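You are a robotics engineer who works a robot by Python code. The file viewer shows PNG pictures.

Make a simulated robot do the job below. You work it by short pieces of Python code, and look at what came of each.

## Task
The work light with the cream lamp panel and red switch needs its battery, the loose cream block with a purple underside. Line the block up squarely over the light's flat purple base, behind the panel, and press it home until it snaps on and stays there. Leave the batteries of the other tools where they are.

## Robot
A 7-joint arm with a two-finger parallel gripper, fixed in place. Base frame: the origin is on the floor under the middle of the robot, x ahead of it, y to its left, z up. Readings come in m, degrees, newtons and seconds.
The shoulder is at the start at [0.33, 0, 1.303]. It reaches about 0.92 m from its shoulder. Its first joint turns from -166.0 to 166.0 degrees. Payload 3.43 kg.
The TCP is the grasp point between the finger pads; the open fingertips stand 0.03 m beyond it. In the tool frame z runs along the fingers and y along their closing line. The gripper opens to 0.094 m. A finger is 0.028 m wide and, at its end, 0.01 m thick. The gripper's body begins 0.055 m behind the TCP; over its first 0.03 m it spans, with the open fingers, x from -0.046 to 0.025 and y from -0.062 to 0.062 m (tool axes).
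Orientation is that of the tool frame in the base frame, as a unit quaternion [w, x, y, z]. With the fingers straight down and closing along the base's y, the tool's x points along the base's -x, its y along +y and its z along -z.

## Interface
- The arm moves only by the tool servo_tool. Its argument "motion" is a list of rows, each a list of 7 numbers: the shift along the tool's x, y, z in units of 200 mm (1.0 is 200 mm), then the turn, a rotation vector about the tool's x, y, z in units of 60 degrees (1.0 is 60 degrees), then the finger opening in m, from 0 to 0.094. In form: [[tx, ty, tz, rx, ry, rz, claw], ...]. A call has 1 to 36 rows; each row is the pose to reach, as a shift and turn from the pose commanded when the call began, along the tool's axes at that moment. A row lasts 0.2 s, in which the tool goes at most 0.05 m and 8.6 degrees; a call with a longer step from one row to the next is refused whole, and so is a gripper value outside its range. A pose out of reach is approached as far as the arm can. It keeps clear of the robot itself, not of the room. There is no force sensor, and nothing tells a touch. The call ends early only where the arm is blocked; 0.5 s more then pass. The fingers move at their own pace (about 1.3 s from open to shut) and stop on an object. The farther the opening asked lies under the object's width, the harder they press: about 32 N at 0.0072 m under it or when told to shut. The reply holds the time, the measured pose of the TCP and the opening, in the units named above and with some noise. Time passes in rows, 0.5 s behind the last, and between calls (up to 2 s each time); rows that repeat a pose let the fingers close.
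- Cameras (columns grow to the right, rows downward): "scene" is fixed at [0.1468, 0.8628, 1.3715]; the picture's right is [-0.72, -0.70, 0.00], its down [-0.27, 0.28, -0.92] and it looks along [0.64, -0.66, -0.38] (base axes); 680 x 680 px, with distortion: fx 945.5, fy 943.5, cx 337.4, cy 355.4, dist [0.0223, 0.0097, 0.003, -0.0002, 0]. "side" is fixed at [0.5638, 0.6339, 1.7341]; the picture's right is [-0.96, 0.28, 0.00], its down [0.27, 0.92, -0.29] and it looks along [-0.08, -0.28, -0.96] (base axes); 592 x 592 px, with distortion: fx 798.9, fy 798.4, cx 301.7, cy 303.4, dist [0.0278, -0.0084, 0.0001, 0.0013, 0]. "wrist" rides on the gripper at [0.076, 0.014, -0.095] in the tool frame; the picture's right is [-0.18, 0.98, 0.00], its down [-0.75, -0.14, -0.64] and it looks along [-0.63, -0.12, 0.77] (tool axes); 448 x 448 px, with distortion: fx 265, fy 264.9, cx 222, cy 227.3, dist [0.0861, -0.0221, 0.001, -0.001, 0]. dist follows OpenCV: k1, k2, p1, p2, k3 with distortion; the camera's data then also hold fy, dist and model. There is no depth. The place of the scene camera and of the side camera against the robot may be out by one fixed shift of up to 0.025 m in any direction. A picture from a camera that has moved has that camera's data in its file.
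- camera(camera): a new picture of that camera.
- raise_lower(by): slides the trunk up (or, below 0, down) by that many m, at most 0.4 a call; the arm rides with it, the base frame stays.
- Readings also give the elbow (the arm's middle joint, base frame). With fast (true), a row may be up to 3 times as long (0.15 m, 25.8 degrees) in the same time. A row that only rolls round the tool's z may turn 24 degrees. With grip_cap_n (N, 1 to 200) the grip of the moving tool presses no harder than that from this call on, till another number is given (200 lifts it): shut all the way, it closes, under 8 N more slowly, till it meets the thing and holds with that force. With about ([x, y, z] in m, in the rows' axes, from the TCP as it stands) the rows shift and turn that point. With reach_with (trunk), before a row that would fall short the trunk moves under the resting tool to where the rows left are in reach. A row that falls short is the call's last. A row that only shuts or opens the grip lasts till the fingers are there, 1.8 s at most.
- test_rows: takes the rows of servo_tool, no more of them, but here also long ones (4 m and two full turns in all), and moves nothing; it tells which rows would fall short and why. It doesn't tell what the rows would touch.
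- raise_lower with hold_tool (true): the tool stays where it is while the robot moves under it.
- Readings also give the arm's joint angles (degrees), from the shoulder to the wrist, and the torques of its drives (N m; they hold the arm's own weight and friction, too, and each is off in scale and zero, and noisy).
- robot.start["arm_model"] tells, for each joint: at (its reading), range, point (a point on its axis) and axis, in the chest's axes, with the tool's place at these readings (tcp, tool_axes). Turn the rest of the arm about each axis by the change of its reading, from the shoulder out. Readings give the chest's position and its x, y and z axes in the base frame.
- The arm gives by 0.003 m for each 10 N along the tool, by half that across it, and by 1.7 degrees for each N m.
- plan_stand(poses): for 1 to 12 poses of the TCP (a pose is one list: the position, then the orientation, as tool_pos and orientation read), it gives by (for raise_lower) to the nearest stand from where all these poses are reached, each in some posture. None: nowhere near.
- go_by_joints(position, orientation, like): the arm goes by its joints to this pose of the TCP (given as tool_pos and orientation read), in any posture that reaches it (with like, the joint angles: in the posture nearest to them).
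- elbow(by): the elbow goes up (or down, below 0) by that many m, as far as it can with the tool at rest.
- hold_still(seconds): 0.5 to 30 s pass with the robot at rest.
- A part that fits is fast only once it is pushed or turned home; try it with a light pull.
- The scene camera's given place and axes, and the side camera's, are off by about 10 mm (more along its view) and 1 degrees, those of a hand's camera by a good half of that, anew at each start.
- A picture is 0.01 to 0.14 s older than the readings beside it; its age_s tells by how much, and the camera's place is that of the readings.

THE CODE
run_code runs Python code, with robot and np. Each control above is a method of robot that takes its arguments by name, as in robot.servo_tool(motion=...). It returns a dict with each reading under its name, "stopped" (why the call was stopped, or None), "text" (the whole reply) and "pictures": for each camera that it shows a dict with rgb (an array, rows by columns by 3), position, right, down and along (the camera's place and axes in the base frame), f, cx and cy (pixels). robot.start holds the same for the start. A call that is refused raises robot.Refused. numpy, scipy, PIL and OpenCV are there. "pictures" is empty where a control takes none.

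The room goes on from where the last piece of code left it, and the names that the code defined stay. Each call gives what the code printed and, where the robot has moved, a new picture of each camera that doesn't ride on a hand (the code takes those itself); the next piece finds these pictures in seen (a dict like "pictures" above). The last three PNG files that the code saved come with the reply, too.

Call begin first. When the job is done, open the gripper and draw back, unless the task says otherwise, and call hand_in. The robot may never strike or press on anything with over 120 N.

Request:
begin()

```text
The code runs in /workdir/runs/start0.
clock: 0.0
tool_pos: [0.5747, 0.315, 1.1977]
orientation: [-0.001, 0.0, 1.0, 0.0]
grip_width: 0.094
joint angles: [3.3, 87.5, -69.1, 132.9, 102.7, -106.9, 131.0]
joint torques: [-0.23, 16.01, 8.74, -0.53, -0.95, 0.05, 0.12]
elbow: [0.7026, 0.0126, 1.2999]
trunk travel left (down, up): [-0.498, 0.112]
chest position: [0.3299, 0.0008, 1.3025]
chest axes: [[1.0, 0.0002, -0.0002], [-0.0002, 1.0, -0.0001], [0.0002, 0.0001, 1.0]]
at 0 s; pictures: scene, side
```

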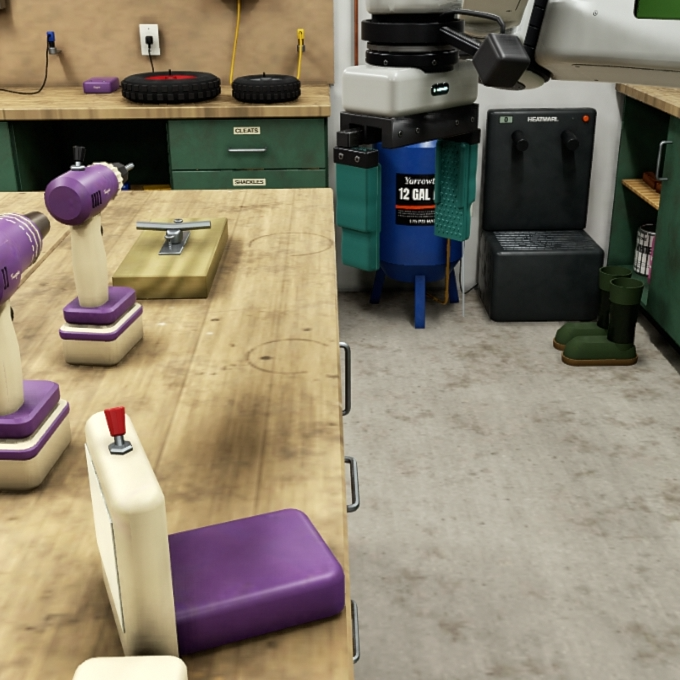

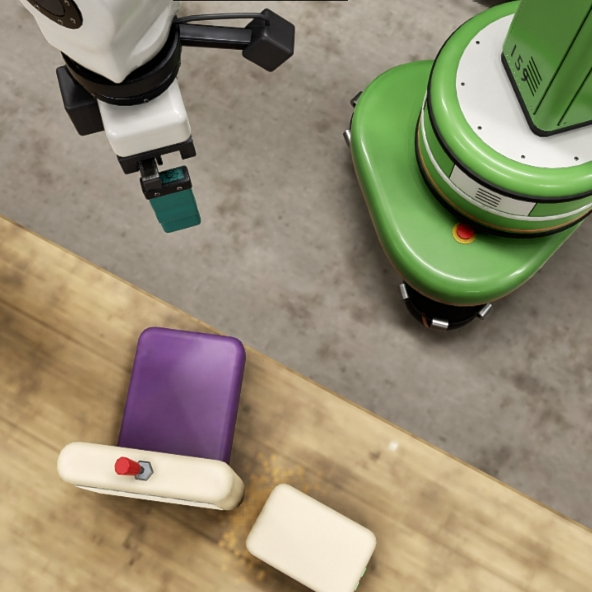

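```python
import json
from PIL import Image
for k,v in robot.start.items():
    if k=='pictures':
        for c,p in v.items():
            print(c,{kk:vv for kk,vv in p.items() if kk!='rgb'})
    else: print(k,v)
r=robot.camera(camera='wrist')
p=r['pictures']['wrist']
print({kk:vv for kk,vv in p.items() if kk!='rgb'})
Image.fromarray(p['rgb']).resize((896,896),Image.LANCZOS).save('w.png')
```

```text
stopped None
text clock: 0.0
tool_pos: [0.5747, 0.315, 1.1977]
orientation: [-0.001, 0.0, 1.0, 0.0]
grip_width: 0.094
joint angles: [3.3, 87.5, -69.1, 132.9, 102.7, -106.9, 131.0]
joint torques: [-0.23, 16.01, 8.74, -0.53, -0.95, 0.05, 0.12]
elbow: [0.7026, 0.0126, 1.2999]
trunk travel left (down, up): [-0.498, 0.112]
chest position: [0.3299, 0.0008, 1.3025]
chest axes: [[1.0, 0.0002, -0.0002], [-0.0002, 1.0, -0.0001], [0.0002, 0.0001, 1.0]]
clock 0.0
tool_pos [0.5747, 0.315, 1.1977]
orientation [-0.001, 0.0, 1.0, 0.0]
grip_width 0.094
joint angles [3.3, 87.5, -69.1, 132.9, 102.7, -106.9, 131.0]
joint torques [-0.23, 16.01, 8.74, -0.53, -0.95, 0.05, 0.12]
elbow [0.7026, 0.0126, 1.2999]
trunk travel left (down, up) [-0.498, 0.112]
chest position [0.3299, 0.0008, 1.3025]
chest axes [[1.0, 0.0002, -0.0002], [-0.0002, 1.0, -0.0001], [0.0002, 0.0001, 1.0]]
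scene {'position': array([0.1468, 0.8628, 1.3715]), 'right': array([-0.7173, -0.6967,  0.    ]), 'down': array([-0.2672,  0.2751, -0.9236]), 'along': array([ 0.6435, -0.6625, -0.3835]), 'f': 945.5, 'cx': 337.4, 'cy': 355.4, 'fy': 943.5, 'dist': array([ 0.0223,  0.0097,  0.003 , -0.0002,  0.    ]), 'model': 'radial', 'age_s': 0.037}
wrist {'position': array([0.4974, 0.3301, 1.2927]), 'right': array([ 0.1826,  0.9831, -0.0011]), 'down': array([ 0.754 , -0.1393,  0.6419]), 'along': array([ 0.631 , -0.1181, -0.7667]), 'f': 265.0, 'cx': 222.0, 'cy': 227.3, 'fy': 264.9, 'dist': array([ 0.0861, -0.0221,  0.001 , -0.001 ,  0.    ]), 'model': 'radial', 'age_s': 0.044}
side {'position': array([0.5638, 0.6339, 1.7341]), 'right': array([-0.9603,  0.279 ,  0.    ]), 'down': array([ 0.2667,  0.918 , -0.2935]), 'along': array([-0.0819, -0.2818, -0.956 ]), 'f': 798.9, 'cx': 301.7, 'cy': 303.4, 'fy': 798.4, 'dist': array([ 0.0278, -0.0084,  0.0001,  0.0013,  0.    ]), 'model': 'radial', 'age_s': 0.027}
arm_model {'at': [3.34, 87.47, -69.11, 132.91, 102.69, -106.91, 131.0], 'range': [[-164.0, 164.0], [-66.0, 124.0], [-147.0, 147.0], [2.0, 147.0], [-164.0, 164.0], [-115.0, 115.0], [-172.0, 172.0]], 'point': [[-0.0003, -0.0001, 0.1003], [-0.0003, -0.0001, 0.0003], [0.1108, -0.0066, -0.0046], [0.3724, 0.0133, -0.0026], [0.3355, 0.1115, 0.0359], [0.2439, 0.3154, 0.1009], [0.2439, 0.3154, 0.0309]], 'axis': [[0.0002, 0.0001, -1.0], [-0.0583, -0.9983, -0.0001], [0.9973, -0.0582, -0.0439], [0.0202, -0.3584, 0.9333], [-0.6277, 0.7221, 0.2909], [0.7548, 0.656, 0.0001], [0.0001, 0.0, -1.0]], 'slides': [False, False, False, False, False, False, False], 'tcp': [0.2439, 0.3154, -0.1041], 'tool_axes': [[-1.0, 0.0, -0.0001], [0.0, 1.0, 0.0], [0.0001, 0.0, -1.0]]}
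{'position': array([0.4974, 0.3301, 1.2927]), 'right': array([ 0.1826,  0.9831, -0.0011]), 'down': array([ 0.754 , -0.1393,  0.6419]), 'along': array([ 0.631 , -0.1181, -0.7667]), 'f': 265.0, 'cx': 222.0, 'cy': 227.3, 'fy': 264.9, 'dist': array([ 0.0861, -0.0221,  0.001 , -0.001 ,  0.    ]), 'model': 'radial', 'age_s': 0.044}
at 0 s; pictures: w.png
```

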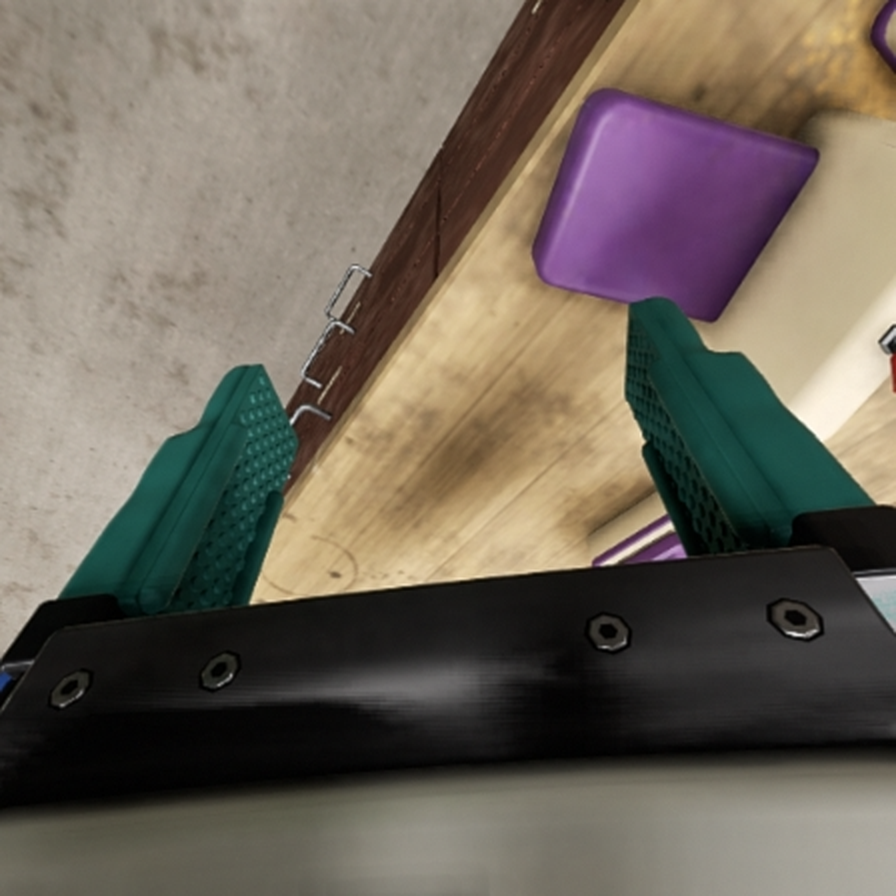

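```python
import cv2
from scipy.spatial.transform import Rotation as Rot
np.set_printoptions(precision=4,suppress=True)
def K(p): return np.array([[p['f'],0,p['cx']],[0,p['fy'],p['cy']],[0,0,1.]])
def Rc(p): return np.array([p['right'],p['down'],p['along']]).T
def ray(p,uv):
    n=cv2.undistortPoints(np.array([[uv]],float),K(p),np.array(p['dist'],float))[0,0]
    d=Rc(p)@np.array([n[0],n[1],1.]); return np.array(p['position'],float),d/np.linalg.norm(d)
def proj(p,X):
    X=np.atleast_2d(np.array(X,float)); c=(X-p['position'])@Rc(p)
    return cv2.projectPoints(c,np.zeros(3),np.zeros(3),K(p),np.array(p['dist'],float))[0][:,0]
def tri(obs):
    A=np.zeros((3,3));b=np.zeros(3);rs=[]
    for p,uv in obs:
        o,d=ray(p,uv);M=np.eye(3)-np.outer(d,d);A+=M;b+=M@o;rs.append((o,M))
    X=np.linalg.solve(A,b); return X,[round(float(np.linalg.norm(M@(X-o))),4) for o,M in rs]
def onz(p,uv,z):
    o,d=ray(p,uv); return o+d*(z-o[2])/d[2]
def crop(p,box,s,name):
    im=Image.fromarray(p['rgb']).crop(box); im=im.resize((im.width*s,im.height*s),Image.BICUBIC); im.save(name)
S0=robot.start['pictures']; sc=S0['scene']; sd=S0['side']; w0=p
print('switch',tri([(sc,(115,409)),(sd,(124,465))]))
print('nut',tri([(sc,(121,447)),(sd,(144,469))]))
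print('base corner1',tri([(sc,(298,513)),(sd,(147,331))]))
print('base corner2',tri([(sc,(339,570)),(sd,(238,343))]))
print('base corner1 w',tri([(sc,(298,513)),(sd,(147,331)),(w0,(275,134))]))
print('base corner2 w',tri([(sc,(339,570)),(sd,(238,343)),(w0,(303,51))]))
crop(sc,(0,380,380,680),3,'a.png'); crop(sd,(30,300,410,592),3,'b.png')
```

```text
switch (array([0.685 , 0.5335, 1.0767]), [0.0024, 0.0024])
nut (array([0.6743, 0.5378, 1.0516]), [0.0027, 0.0027])
base corner1 (array([0.6583, 0.3831, 0.934 ]), [0.0013, 0.0013])
base corner2 (array([0.5709, 0.4229, 0.9388]), [0.0011, 0.0011])
base corner1 w (array([0.6557, 0.3797, 0.9284]), [0.0069, 0.0026, 0.0093])
base corner2 w (array([0.5682, 0.417 , 0.9314]), [0.0084, 0.0037, 0.0112])
at 0 s; pictures: a.png, b.png
```

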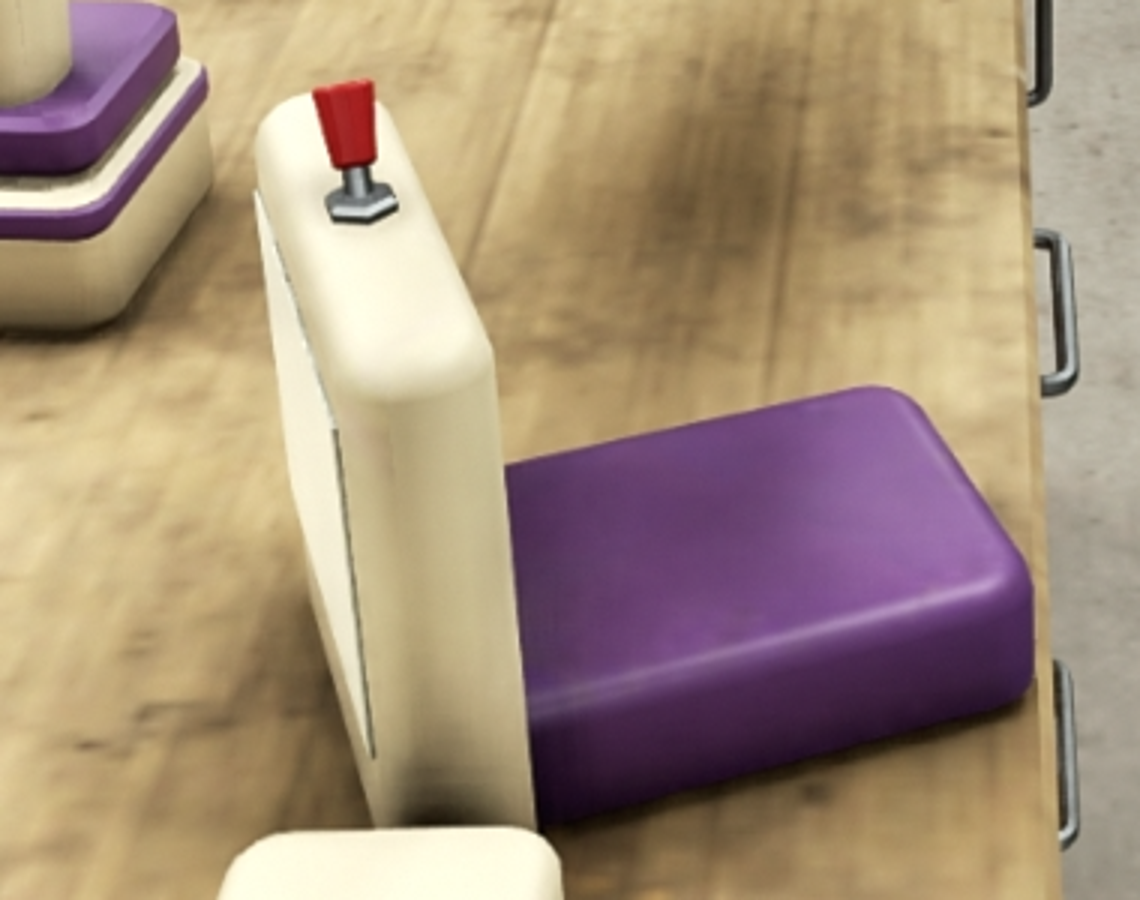

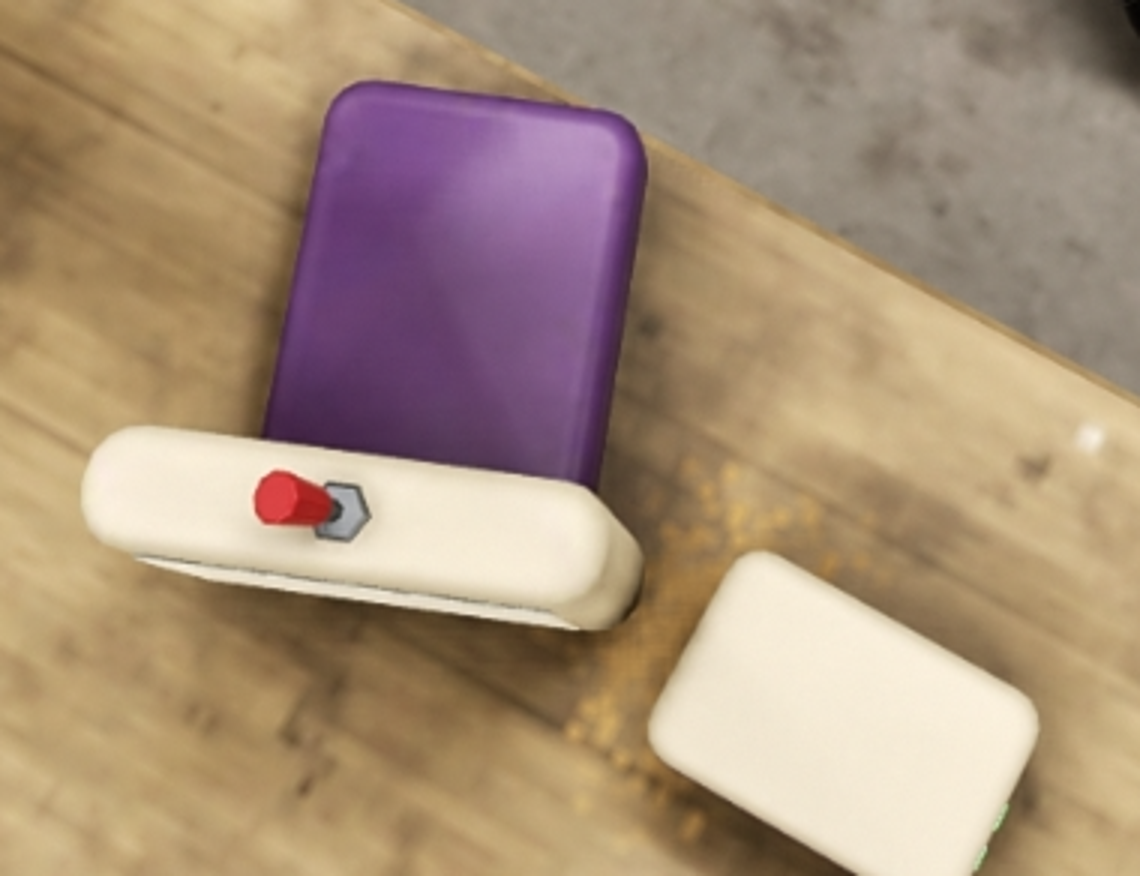

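```python
for z in (0.94,0.95,0.96):
    print(z,[onz(sd,uv,z) for uv in [(282,482),(379,535),(244,546)]])
    print('  sc',[onz(sc,uv,z) for uv in [(85,658),(183,657)]])
print(tri([(sc,(180,658)),(sd,(284,487))]),tri([(sc,(88,659)),(sd,(249,544))]))
# base
for z in (0.935,):
    print([onz(sd,uv,z) for uv in [(140,326),(247,338),(118,446),(230,462)]])
print('panel top',[onz(sd,uv,1.045) for uv in [(58,464),(232,484)]])
print('drills',onz(sc,(20,487),0.9),onz(sc,(100,364),0.9))
state={}
def q2R(q): return Rot.from_quat([q[1],q[2],q[3],q[0]]).as_matrix()
def R2q(R):
    q=Rot.from_matrix(R).as_quat(); return [q[3],q[0],q[1],q[2]]
cmd={'p':np.array(robot.start['tool_pos']),'R':q2R(robot.start['orientation']),'g':0.094}
def Rdown(yaw): # yaw of base about z; 0 => tool x=-X, y=+Y
    return Rot.from_euler('z',yaw,degrees=True).as_matrix()@np.diag([-1.,1,-1])
def mkrows(p,R,g=None,step=0.03,rstep=6,hold=0):
    g=cmd['g'] if g is None else g
    d=cmd['R'].T@(np.array(p)-cmd['p']); rv=Rot.from_matrix(cmd['R'].T@R).as_rotvec(degrees=True)
    n=max(1,int(np.ceil(max(np.linalg.norm(d)/step,np.linalg.norm(rv)/rstep))))
    rows=[list(d*i/n/0.2)+list(rv*i/n/60)+[g] for i in range(1,n+1)]
    rows+= [rows[-1]]*hold
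    return [[float(x) for x in r] for r in rows]
def show(r):
    print('t',r['clock'],'pos',r['tool_pos'],'q',r['orientation'],'g',r['grip_width'],'stopped',r['stopped'],'\n  j',r['joint angles'],'tq',r['joint torques'],'elb',r['elbow'])
def goto(p,R=None,g=None,step=0.03,rstep=6,hold=0,quiet=False,**kw):
    R=cmd['R'] if R is None else R
    rows=mkrows(p,R,g,step,rstep,hold)
    assert len(rows)<=36,len(rows)
    r=robot.servo_tool(motion=rows,**kw)
    cmd['p']=np.array(p,float);cmd['R']=R;cmd['g']=rows[-1][6]
    if not quiet: show(r)
    if r['stopped']: print('STOPPED',r['text'])
    state['r']=r
    return r
def test(p,R): 
    return robot.test_rows(motion=mkrows(p,R)[-36:])['text']
views={}
def snap(name,cam='wrist',s=2):
    p=robot.camera(camera=cam)['pictures'][cam]; views[name]=p
    im=Image.fromarray(p['rgb']); im.resize((im.width*s,im.height*s),Image.BICUBIC).save(name+'.png'); return p
print(test([0.56,0.48,1.22],Rdown(0)))
```

```text
0.94 [array([0.5649, 0.5689, 0.94  ]), array([0.4896, 0.642 , 0.94  ]), array([0.6157, 0.6159, 0.94  ])]
  sc [array([0.6237, 0.6143, 0.94  ]), array([0.5772, 0.5684, 0.94  ])]
0.95 [array([0.5649, 0.5697, 0.95  ]), array([0.4905, 0.6419, 0.95  ]), array([0.615 , 0.6161, 0.95  ])]
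  sc [array([0.6127, 0.6201, 0.95  ]), array([0.5672, 0.5752, 0.95  ])]
0.96 [array([0.5649, 0.5705, 0.96  ]), array([0.4914, 0.6418, 0.96  ]), array([0.6144, 0.6163, 0.96  ])]
  sc [array([0.6016, 0.6258, 0.96  ]), array([0.5572, 0.582 , 0.96  ])]
(array([0.5653, 0.5765, 0.9517]), [0.0019, 0.0019]) (array([0.6109, 0.6171, 0.9489]), [0.0016, 0.0016])
[array([0.6632, 0.3751, 0.935 ]), array([0.56  , 0.4185, 0.935 ]), array([0.7114, 0.4895, 0.935 ]), array([0.6088, 0.5357, 0.935 ])]
panel top [array([0.743 , 0.5099, 1.045 ]), array([0.6056, 0.5673, 1.045 ])]
drills [0.927  0.5019 0.9   ] [1.1349 0.2786 0.9   ]
every row is in reach
at 0 s; pictures: scene, side
```

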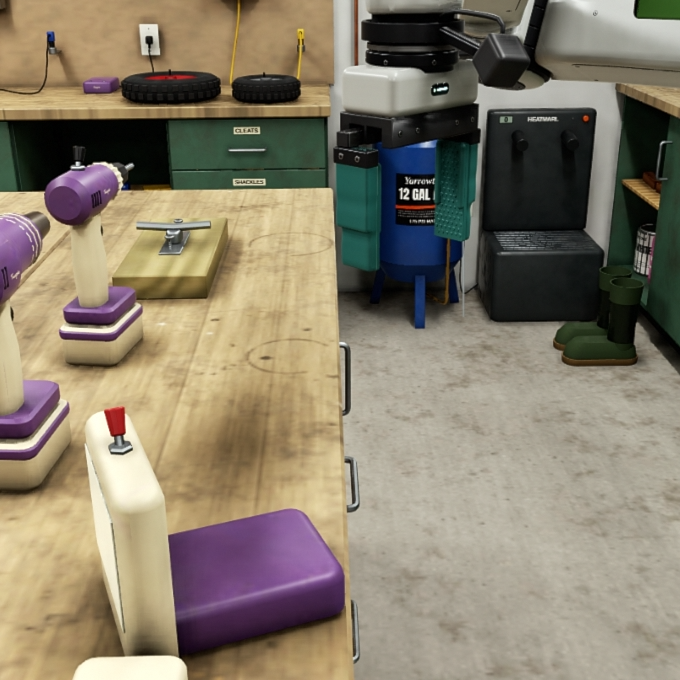

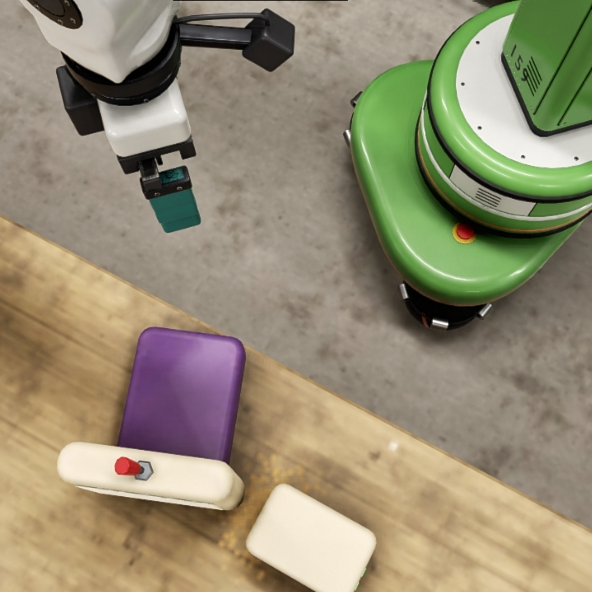

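```python
print(test([0.60,0.42,1.2],Rdown(67)))
goto([0.60,0.42,1.2],Rdown(67),hold=1)
snap('v1')
```

```text
every row is in reach
t 2.8 pos [0.6001, 0.4196, 1.2006] q [-0.001, -0.553, 0.833, -0.002] g 0.094 stopped None 
  j [-8.9, 95.5, -78.1, 112.3, 99.9, -99.1, 55.4] tq [-0.24, 18.26, 10.09, -0.43, -1.07, 0.01, 0.15] elb [0.6915, 0.0937, 1.3485]
at 3 s; pictures: scene, side, v1.png
```

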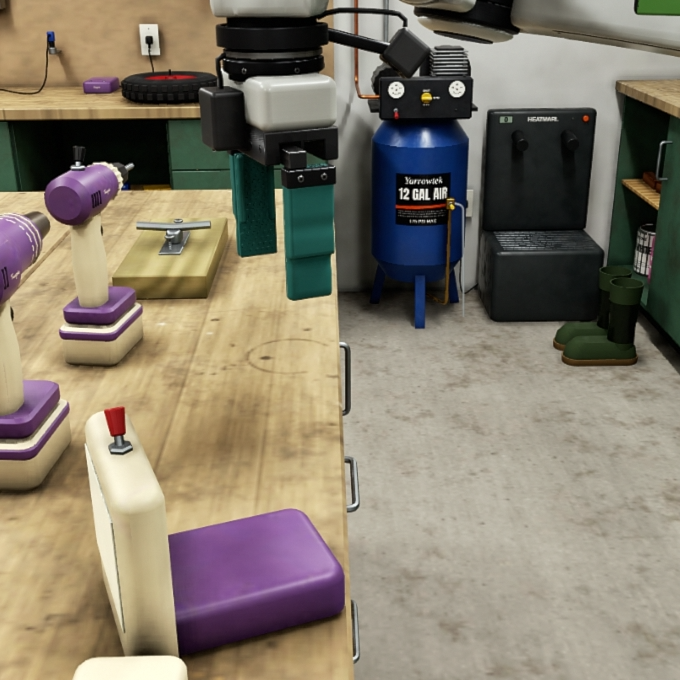

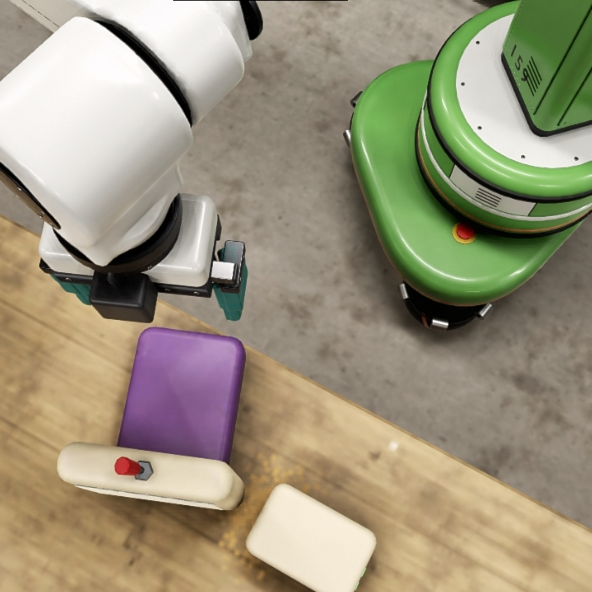

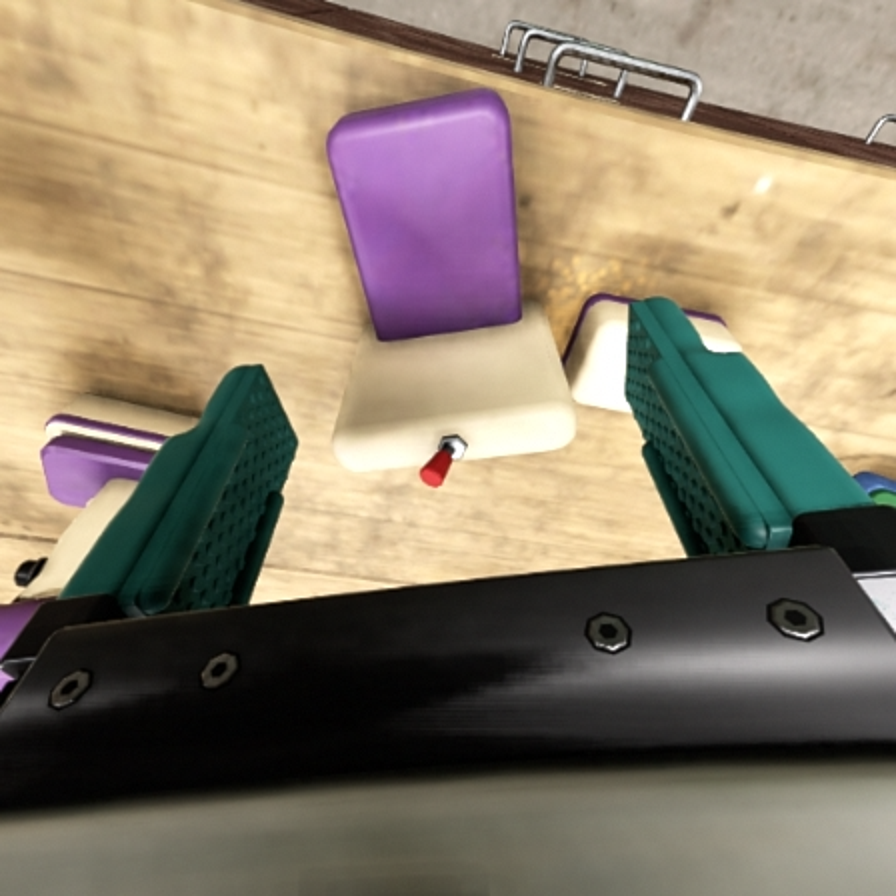

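```python
poses={}
def view(name,p,R,**kw):
    r=goto(p,R,hold=2,**kw); pp=snap(name); 
    pp['tp']=np.array(r['tool_pos']); pp['tR']=q2R(r['orientation']); pp['cp']=cmd['p'].copy(); pp['cR']=cmd['R'].copy()
    return pp
views['v1'].update(tp=np.array(state['r']['tool_pos']),tR=q2R(state['r']['orientation']),cp=cmd['p'].copy(),cR=cmd['R'].copy())
w0.update(tp=np.array(robot.start['tool_pos']),tR=q2R(robot.start['orientation']),cp=np.array(robot.start['tool_pos']),cR=Rdown(0)); views['v0']=w0
view('v2',[0.59,0.56,1.19],Rdown(100))
view('v3',[0.55,0.63,1.17],Rdown(136))
```

```text
t 4.5 pos [0.5885, 0.5603, 1.1898] q [0.002, 0.765, -0.644, 0.004] g 0.094 stopped None 
  j [-31.3, 94.6, -81.4, 82.0, 93.4, -99.5, 14.1] tq [0.24, 23.03, 9.46, 0.47, -1.08, 0.09, 0.19] elb [0.6251, 0.2221, 1.3405]
t 6.3 pos [0.5773, 0.5818, 1.1851] q [0.0, 0.822, -0.569, 0.0] g 0.094 stopped stopped in row 4: the arm was blocked (arm near the robot's body); the commanded pose is now the measured one 
  j [-38.2, 85.4, -66.7, 76.9, 79.7, -111.4, 1.5] tq [-0.63, 23.72, 8.39, 2.41, -0.96, 0.04, 0.14] elb [0.5998, 0.2579, 1.277]
STOPPED clock: 6.3
tool_pos: [0.5773, 0.5818, 1.1851]
orientation: [0.0, 0.822, -0.569, 0.0]
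grip_width: 0.094
joint angles: [-38.2, 85.4, -66.7, 76.9, 79.7, -111.4, 1.5]
joint torques: [-0.63, 23.72, 8.39, 2.41, -0.96, 0.04, 0.14]
elbow: [0.5998, 0.2579, 1.277]
out of reach, approached as far as the arm can: row 4 (row 4: the arm would meet the robot's body; short by 0.006 m and 3.0 degrees)
joints allow a turn about the tool's z of: [170.0, -70.0]
trunk travel left (down, up): [-0.486, 0.124]
chest position: [0.3303, 0.0005, 1.2903]
chest axes: [[1.0, 0.0002, -0.0001], [-0.0002, 1.0, -0.0003], [0.0001, 0.0003, 1.0]]
stopped in row 4: the arm was blocked (arm near the robot's body); the commanded pose is now the measured one
at 6 s; pictures: scene, side, v2.png, v3.png
```

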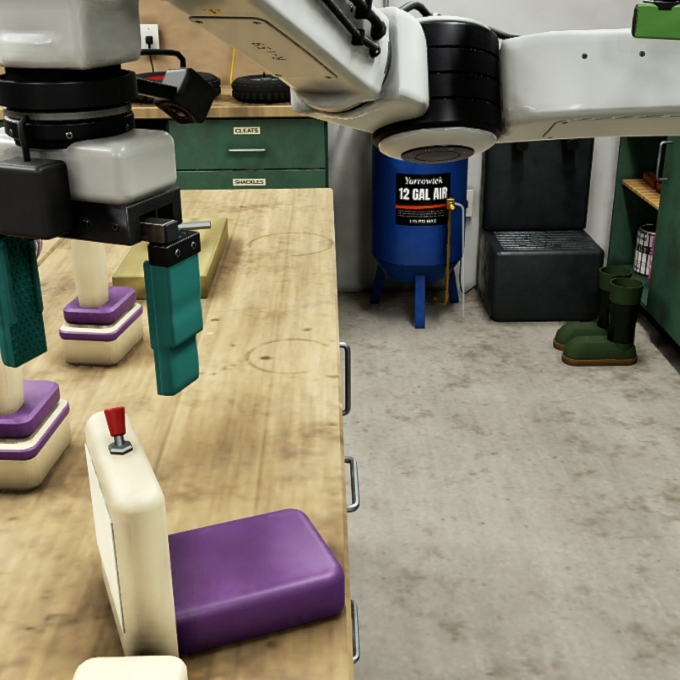

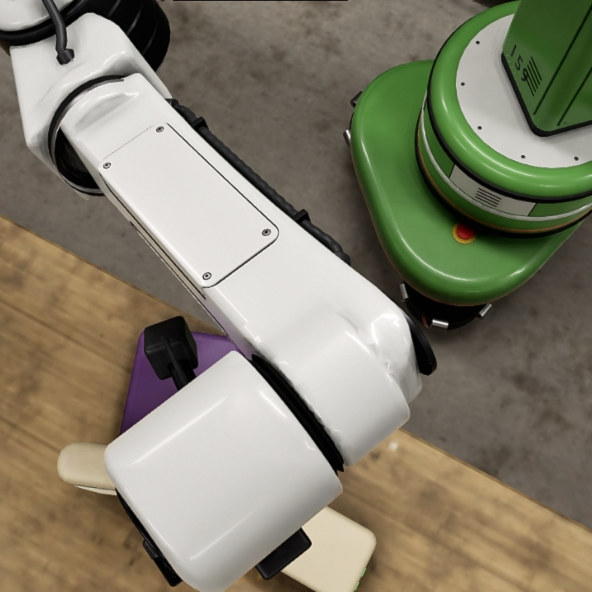

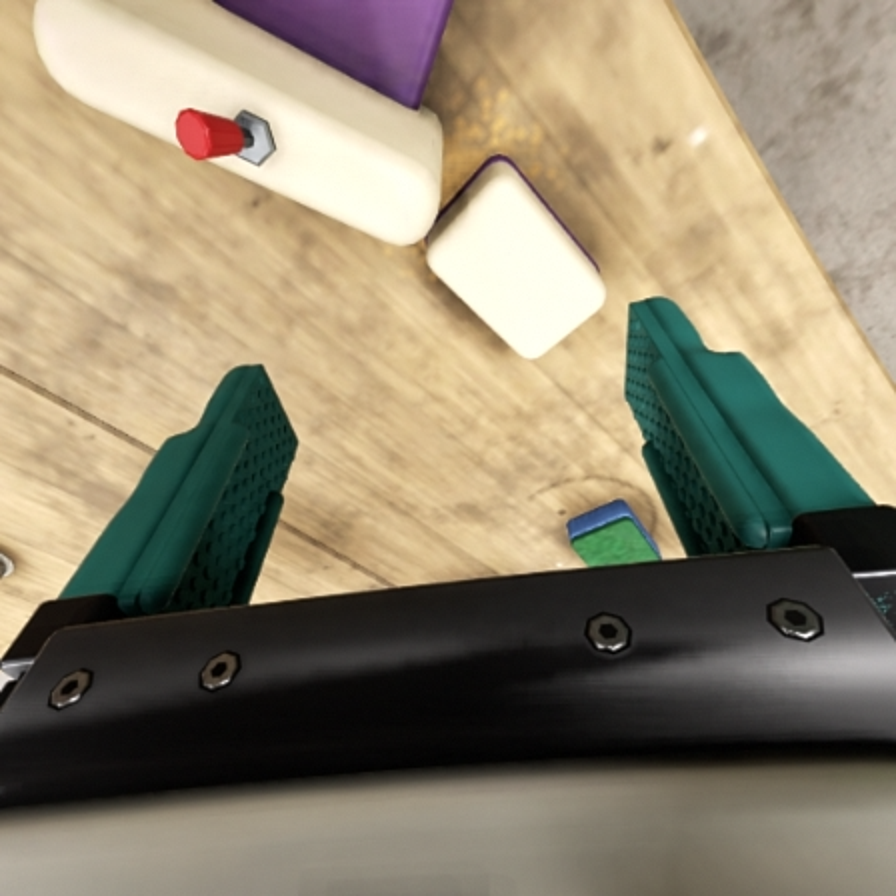

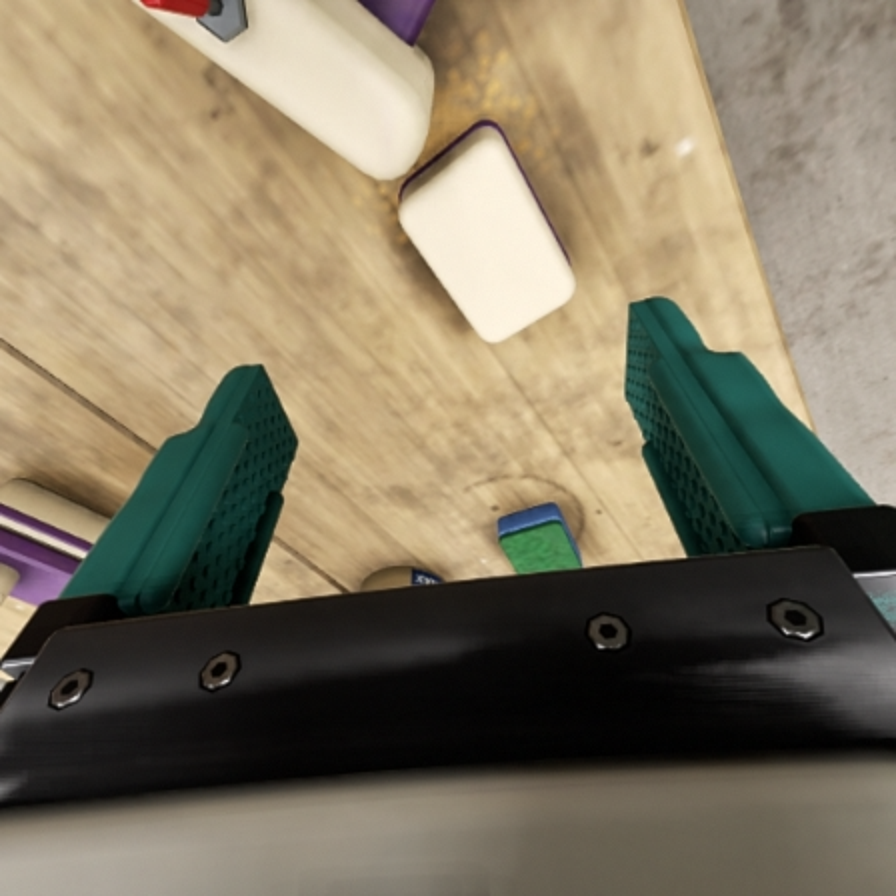

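```python
def sync(r):
    cmd['p']=np.array(r['tool_pos'],float);cmd['R']=q2R(r['orientation'])
sync(state['r']); views['v3']['cp']=cmd['p'].copy(); views['v3']['cR']=cmd['R'].copy()
_goto=goto
def goto(*a,**k):
    r=_goto(*a,**k)
    if r['stopped']: sync(r)
    return r
print(test([0.56,0.58,1.19],Rdown(40)))
view('v4',[0.57,0.56,1.19],Rdown(45))
print(test([0.56,0.6,1.19],Rdown(0)))
view('v5',[0.55,0.58,1.19],Rdown(0))
print(test([0.56,0.6,1.19],Rdown(-44)))
view('v6',[0.55,0.63,1.17],Rdown(-44))
```

```text
every row is in reach
t 9.2 pos [0.5715, 0.559, 1.1899] q [0.001, -0.382, 0.924, 0.001] g 0.094 stopped None 
  j [-32.3, 84.9, -73.7, 86.3, 83.4, -105.7, 72.0] tq [0.31, 23.12, 9.66, 2.18, -0.9, -0.07, 0.12] elb [0.6206, 0.2284, 1.3113]
every row is in reach
t 11.3 pos [0.5511, 0.5796, 1.191] q [0.0, -0.001, 1.0, -0.002] g 0.094 stopped None 
  j [-37.4, 83.3, -70.8, 82.1, 80.3, -108.1, 116.9] tq [0.09, 23.15, 8.89, 2.79, -1.0, 0.1, 0.03] elb [0.601, 0.2555, 1.3012]
every row is in reach
t 12.2 pos [0.5507, 0.5847, 1.188] q [0.001, 0.037, 0.999, -0.002] g 0.094 stopped stopped in row 3: the arm was blocked (arm near the robot's body); the commanded pose is now the measured one 
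  j [-37.3, 89.2, -74.8, 80.1, 86.6, -105.0, 121.2] tq [-0.1, 22.57, 9.13, 1.39, -1.08, 0.1, 0.14] elb [0.6034, 0.2566, 1.3113]
STOPPED clock: 12.2
tool_pos: [0.5507, 0.5847, 1.188]
orientation: [0.001, 0.037, 0.999, -0.002]
grip_width: 0.094
joint angles: [-37.3, 89.2, -74.8, 80.1, 86.6, -105.0, 121.2]
joint torques: [-0.1, 22.57, 9.13, 1.39, -1.08, 0.1, 0.14]
elbow: [0.6034, 0.2566, 1.3113]
joints allow a turn about the tool's z of: [50.0, -160.0]
trunk travel left (down, up): [-0.521, 0.089]
chest position: [0.3296, -0.0004, 1.3058]
chest axes: [[1.0, 0.0, -0.0001], [0.0, 1.0, -0.0002], [0.0001, 0.0002, 1.0]]
stopped in row 3: the arm was blocked (arm near the robot's body); the commanded pose is now the measured one
at 12 s; pictures: scene, side, v4.png, v5.png, v6.png
```

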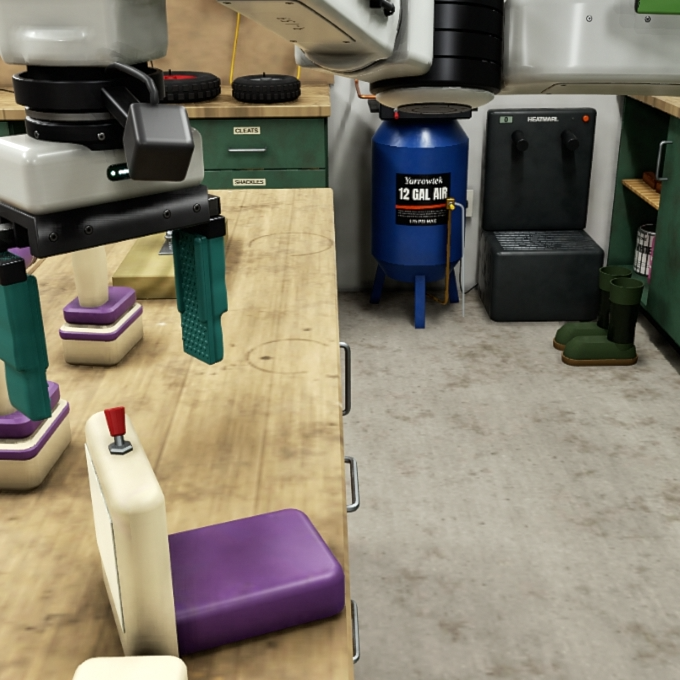

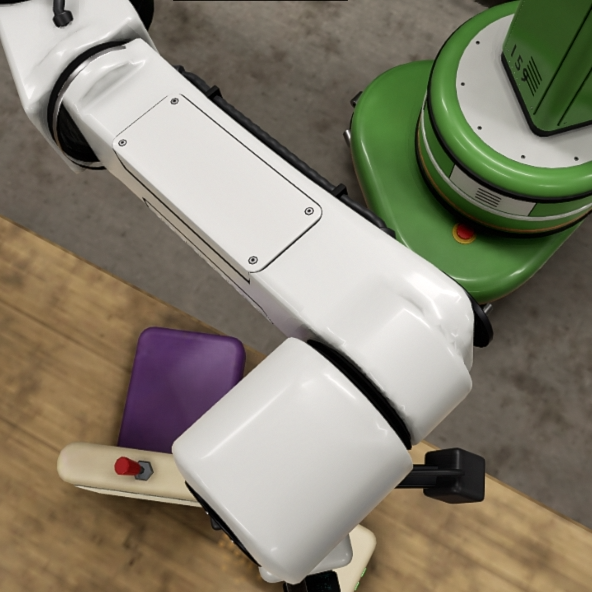

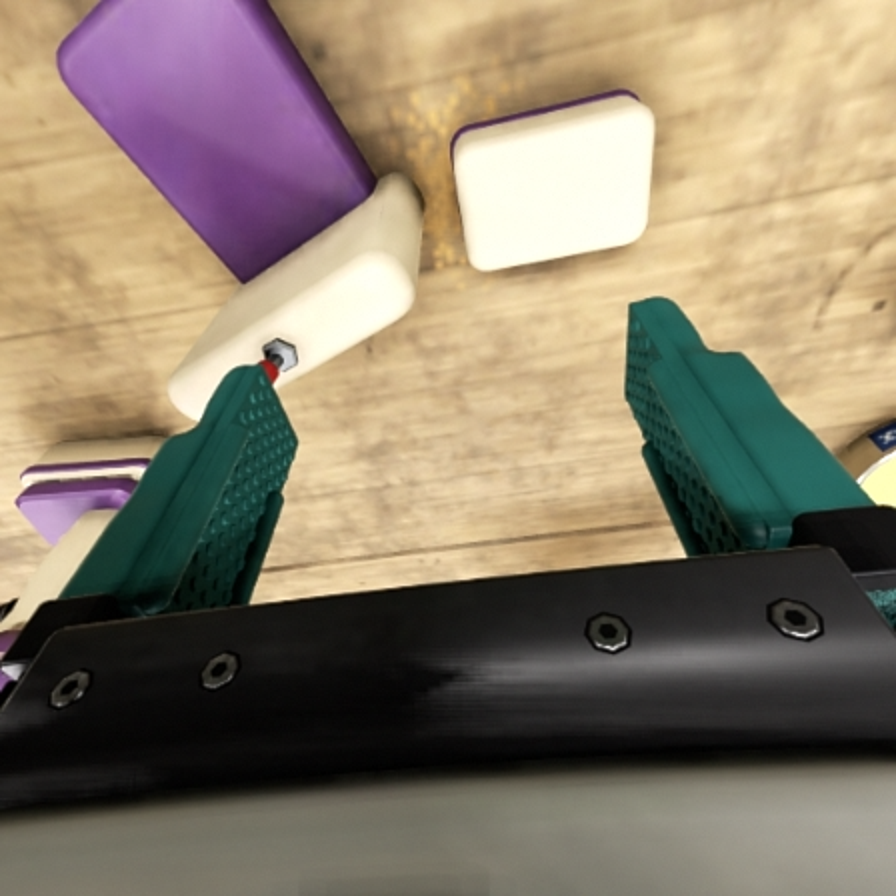

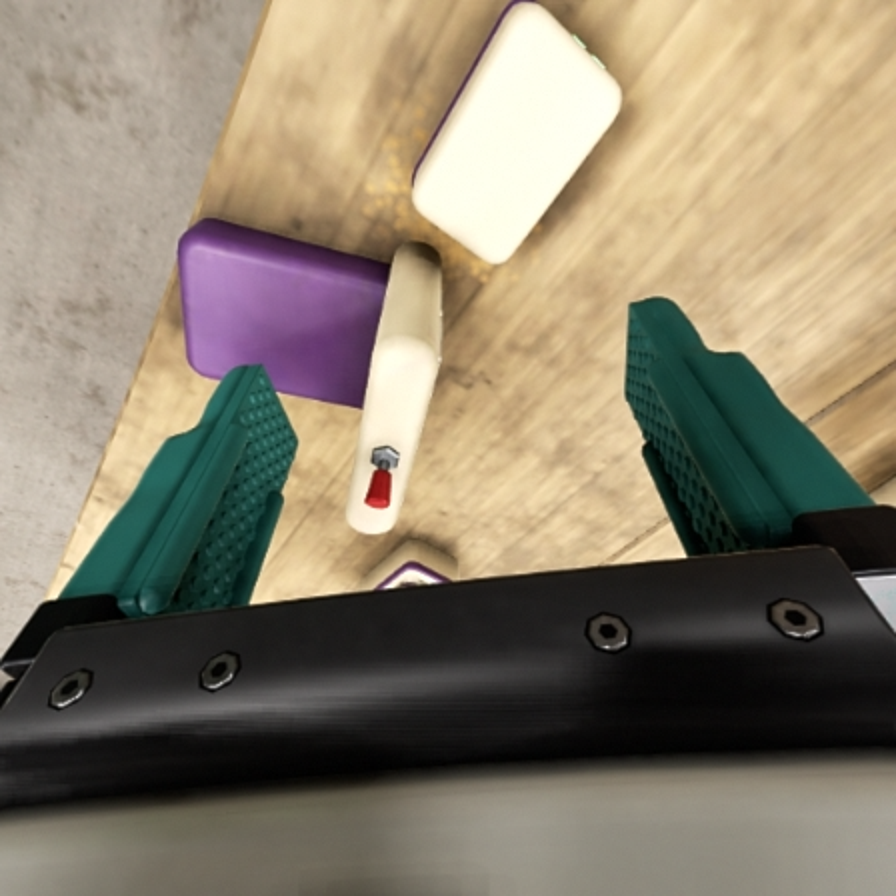

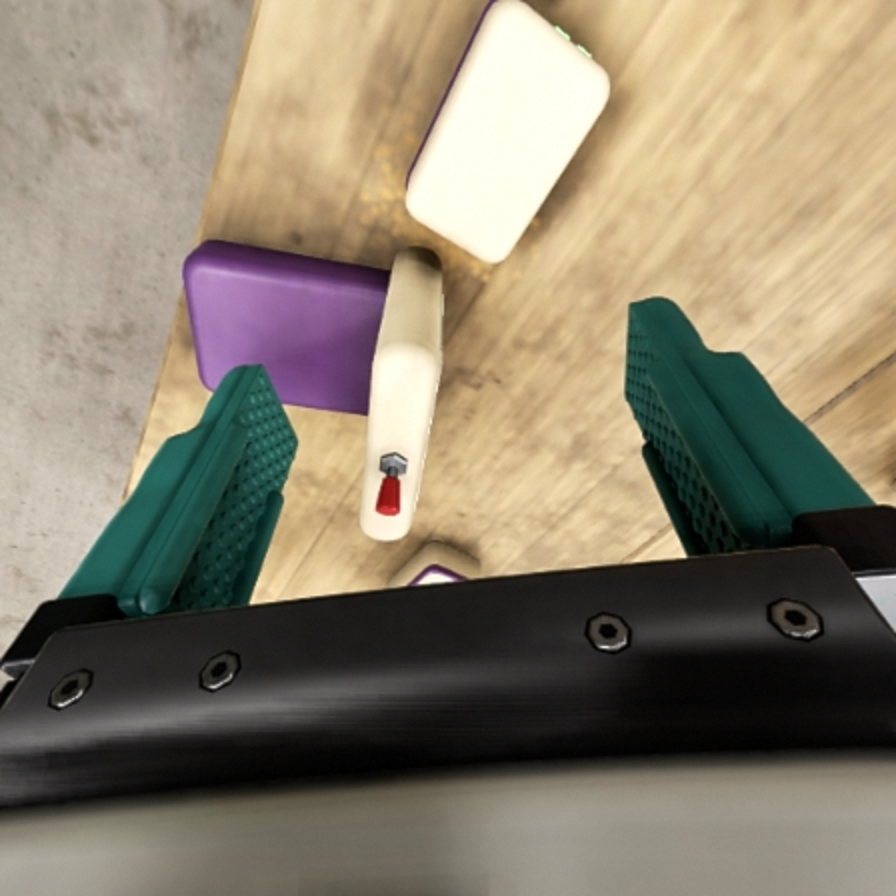

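```python
def testpath(lst):
    rows=[]
    for p,R in lst:
        d=cmd['R'].T@(np.array(p)-cmd['p']); rv=Rot.from_matrix(cmd['R'].T@R).as_rotvec(degrees=True)
        rows.append([float(x) for x in list(d/0.2)+list(rv/60)+[cmd['g']]])
    return robot.test_rows(motion=rows)['text']
views['v6']['cp']=cmd['p'].copy()
P=[([0.553,0.629,1.14],Rdown(-44)),([0.553,0.629,0.94],Rdown(-44)),([0.553,0.629,1.14],Rdown(-44)),([0.62,0.44,1.14],Rdown(67)),([0.635,0.455,0.97],Rdown(67))]
print(testpath(P))
print(robot.plan_stand(poses=[list(p)+[float(x) for x in R2q(R)] for p,R in P])['text'])
```

```text
every row is in reach
by: None
at 12 s; pictures: scene, side
```

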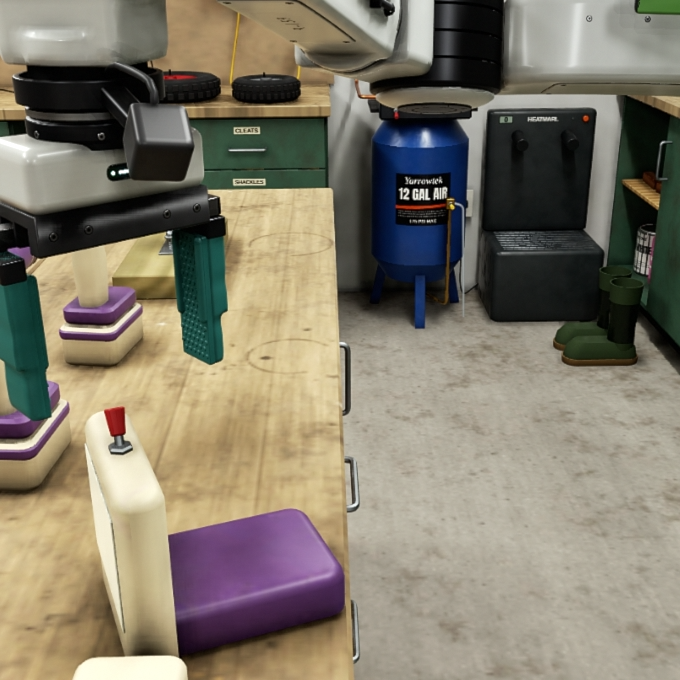

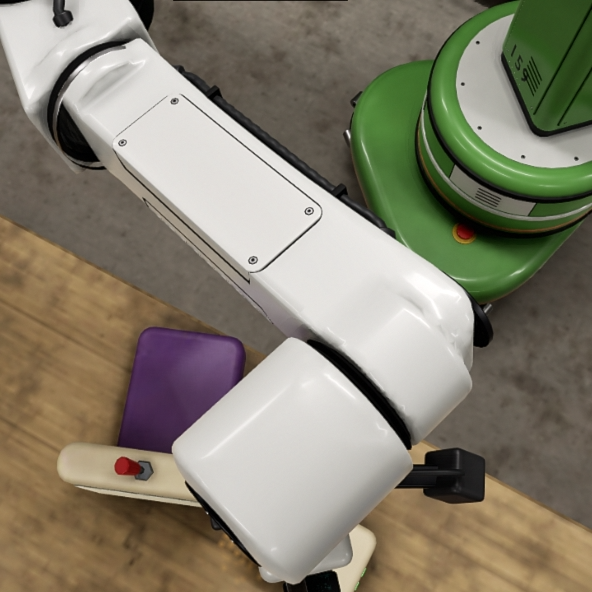

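```python
for p,R in P+[([0.553,0.629,0.94],Rdown(136)),([0.55,0.58,1.19],Rdown(0)),([0.553,0.629,1.0],Rdown(-44))]:
    print(p,np.round(R2q(R),3),robot.plan_stand(poses=[list(p)+[float(x) for x in R2q(R)]])['text'])
print(test([0.553,0.629,1.14],Rdown(-44)))
print(test([0.553,0.629,1.14],Rdown(-5)))
print(test([0.553,0.7,1.14],Rdown(-5)))
```

```text
[0.553, 0.629, 1.14] [0.    0.375 0.927 0.   ] by: 0.0
[0.553, 0.629, 0.94] [0.    0.375 0.927 0.   ] by: -0.1
[0.553, 0.629, 1.14] [0.    0.375 0.927 0.   ] by: 0.0
[0.62, 0.44, 1.14] [ 0.    -0.552  0.834  0.   ] by: 0.0
[0.635, 0.455, 0.97] [ 0.    -0.552  0.834  0.   ] by: 0.0
[0.553, 0.629, 0.94] [ 0.     0.927 -0.375  0.   ] by: -0.1
[0.55, 0.58, 1.19] [0. 0. 1. 0.] by: 0.1
[0.553, 0.629, 1.0] [0.    0.375 0.927 0.   ] by: -0.1
every row is in reach
every row is in reach
would fall short: row 4, 5 (row 4: the arm would meet the robot's body; short by 0.025 m and 0.0 degrees; no clear posture reaches the last pose from here; it does with the tool turned by [30.0, -3.0, 0.0] degrees about the base axes; with reach_with the robot looks for a place from which the rows are in reach)
at 12 s; pictures: scene, side
```

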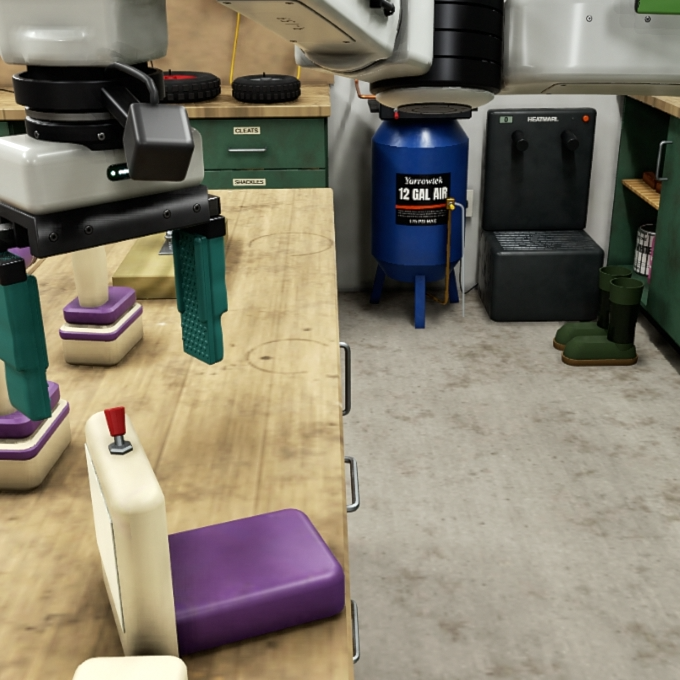

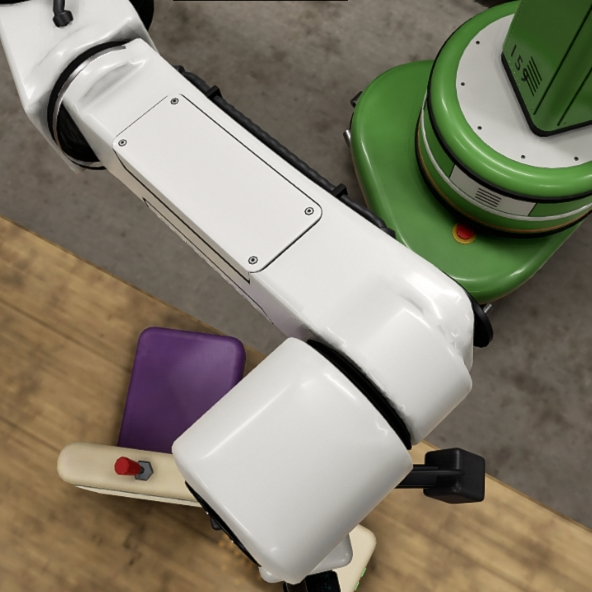

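```python
goto([0.55,0.585,1.15],Rdown(-10))
print(test([0.545,0.635,1.13],Rdown(-44)))
view('v7',[0.545,0.635,1.13],Rdown(-44))
```

```text
t 13.1 pos [0.5501, 0.5846, 1.1507] q [-0.003, 0.089, 0.996, 0.001] g 0.094 stopped None 
  j [-36.0, 87.1, -79.2, 81.9, 85.7, -100.1, 127.5] tq [-0.49, 23.02, 9.45, 1.46, -1.06, -0.04, 0.11] elb [0.6086, 0.25, 1.3005]
every row is in reach
t 14.9 pos [0.5456, 0.6332, 1.1295] q [-0.002, 0.376, 0.926, 0.001] g 0.094 stopped None 
  j [-46.8, 82.8, -73.0, 65.0, 76.1, -101.9, 153.4] tq [-0.01, 25.69, 8.14, 3.18, -0.96, -0.04, 0.17] elb [0.5593, 0.2932, 1.2759]
at 15 s; pictures: scene, side, v7.png
```

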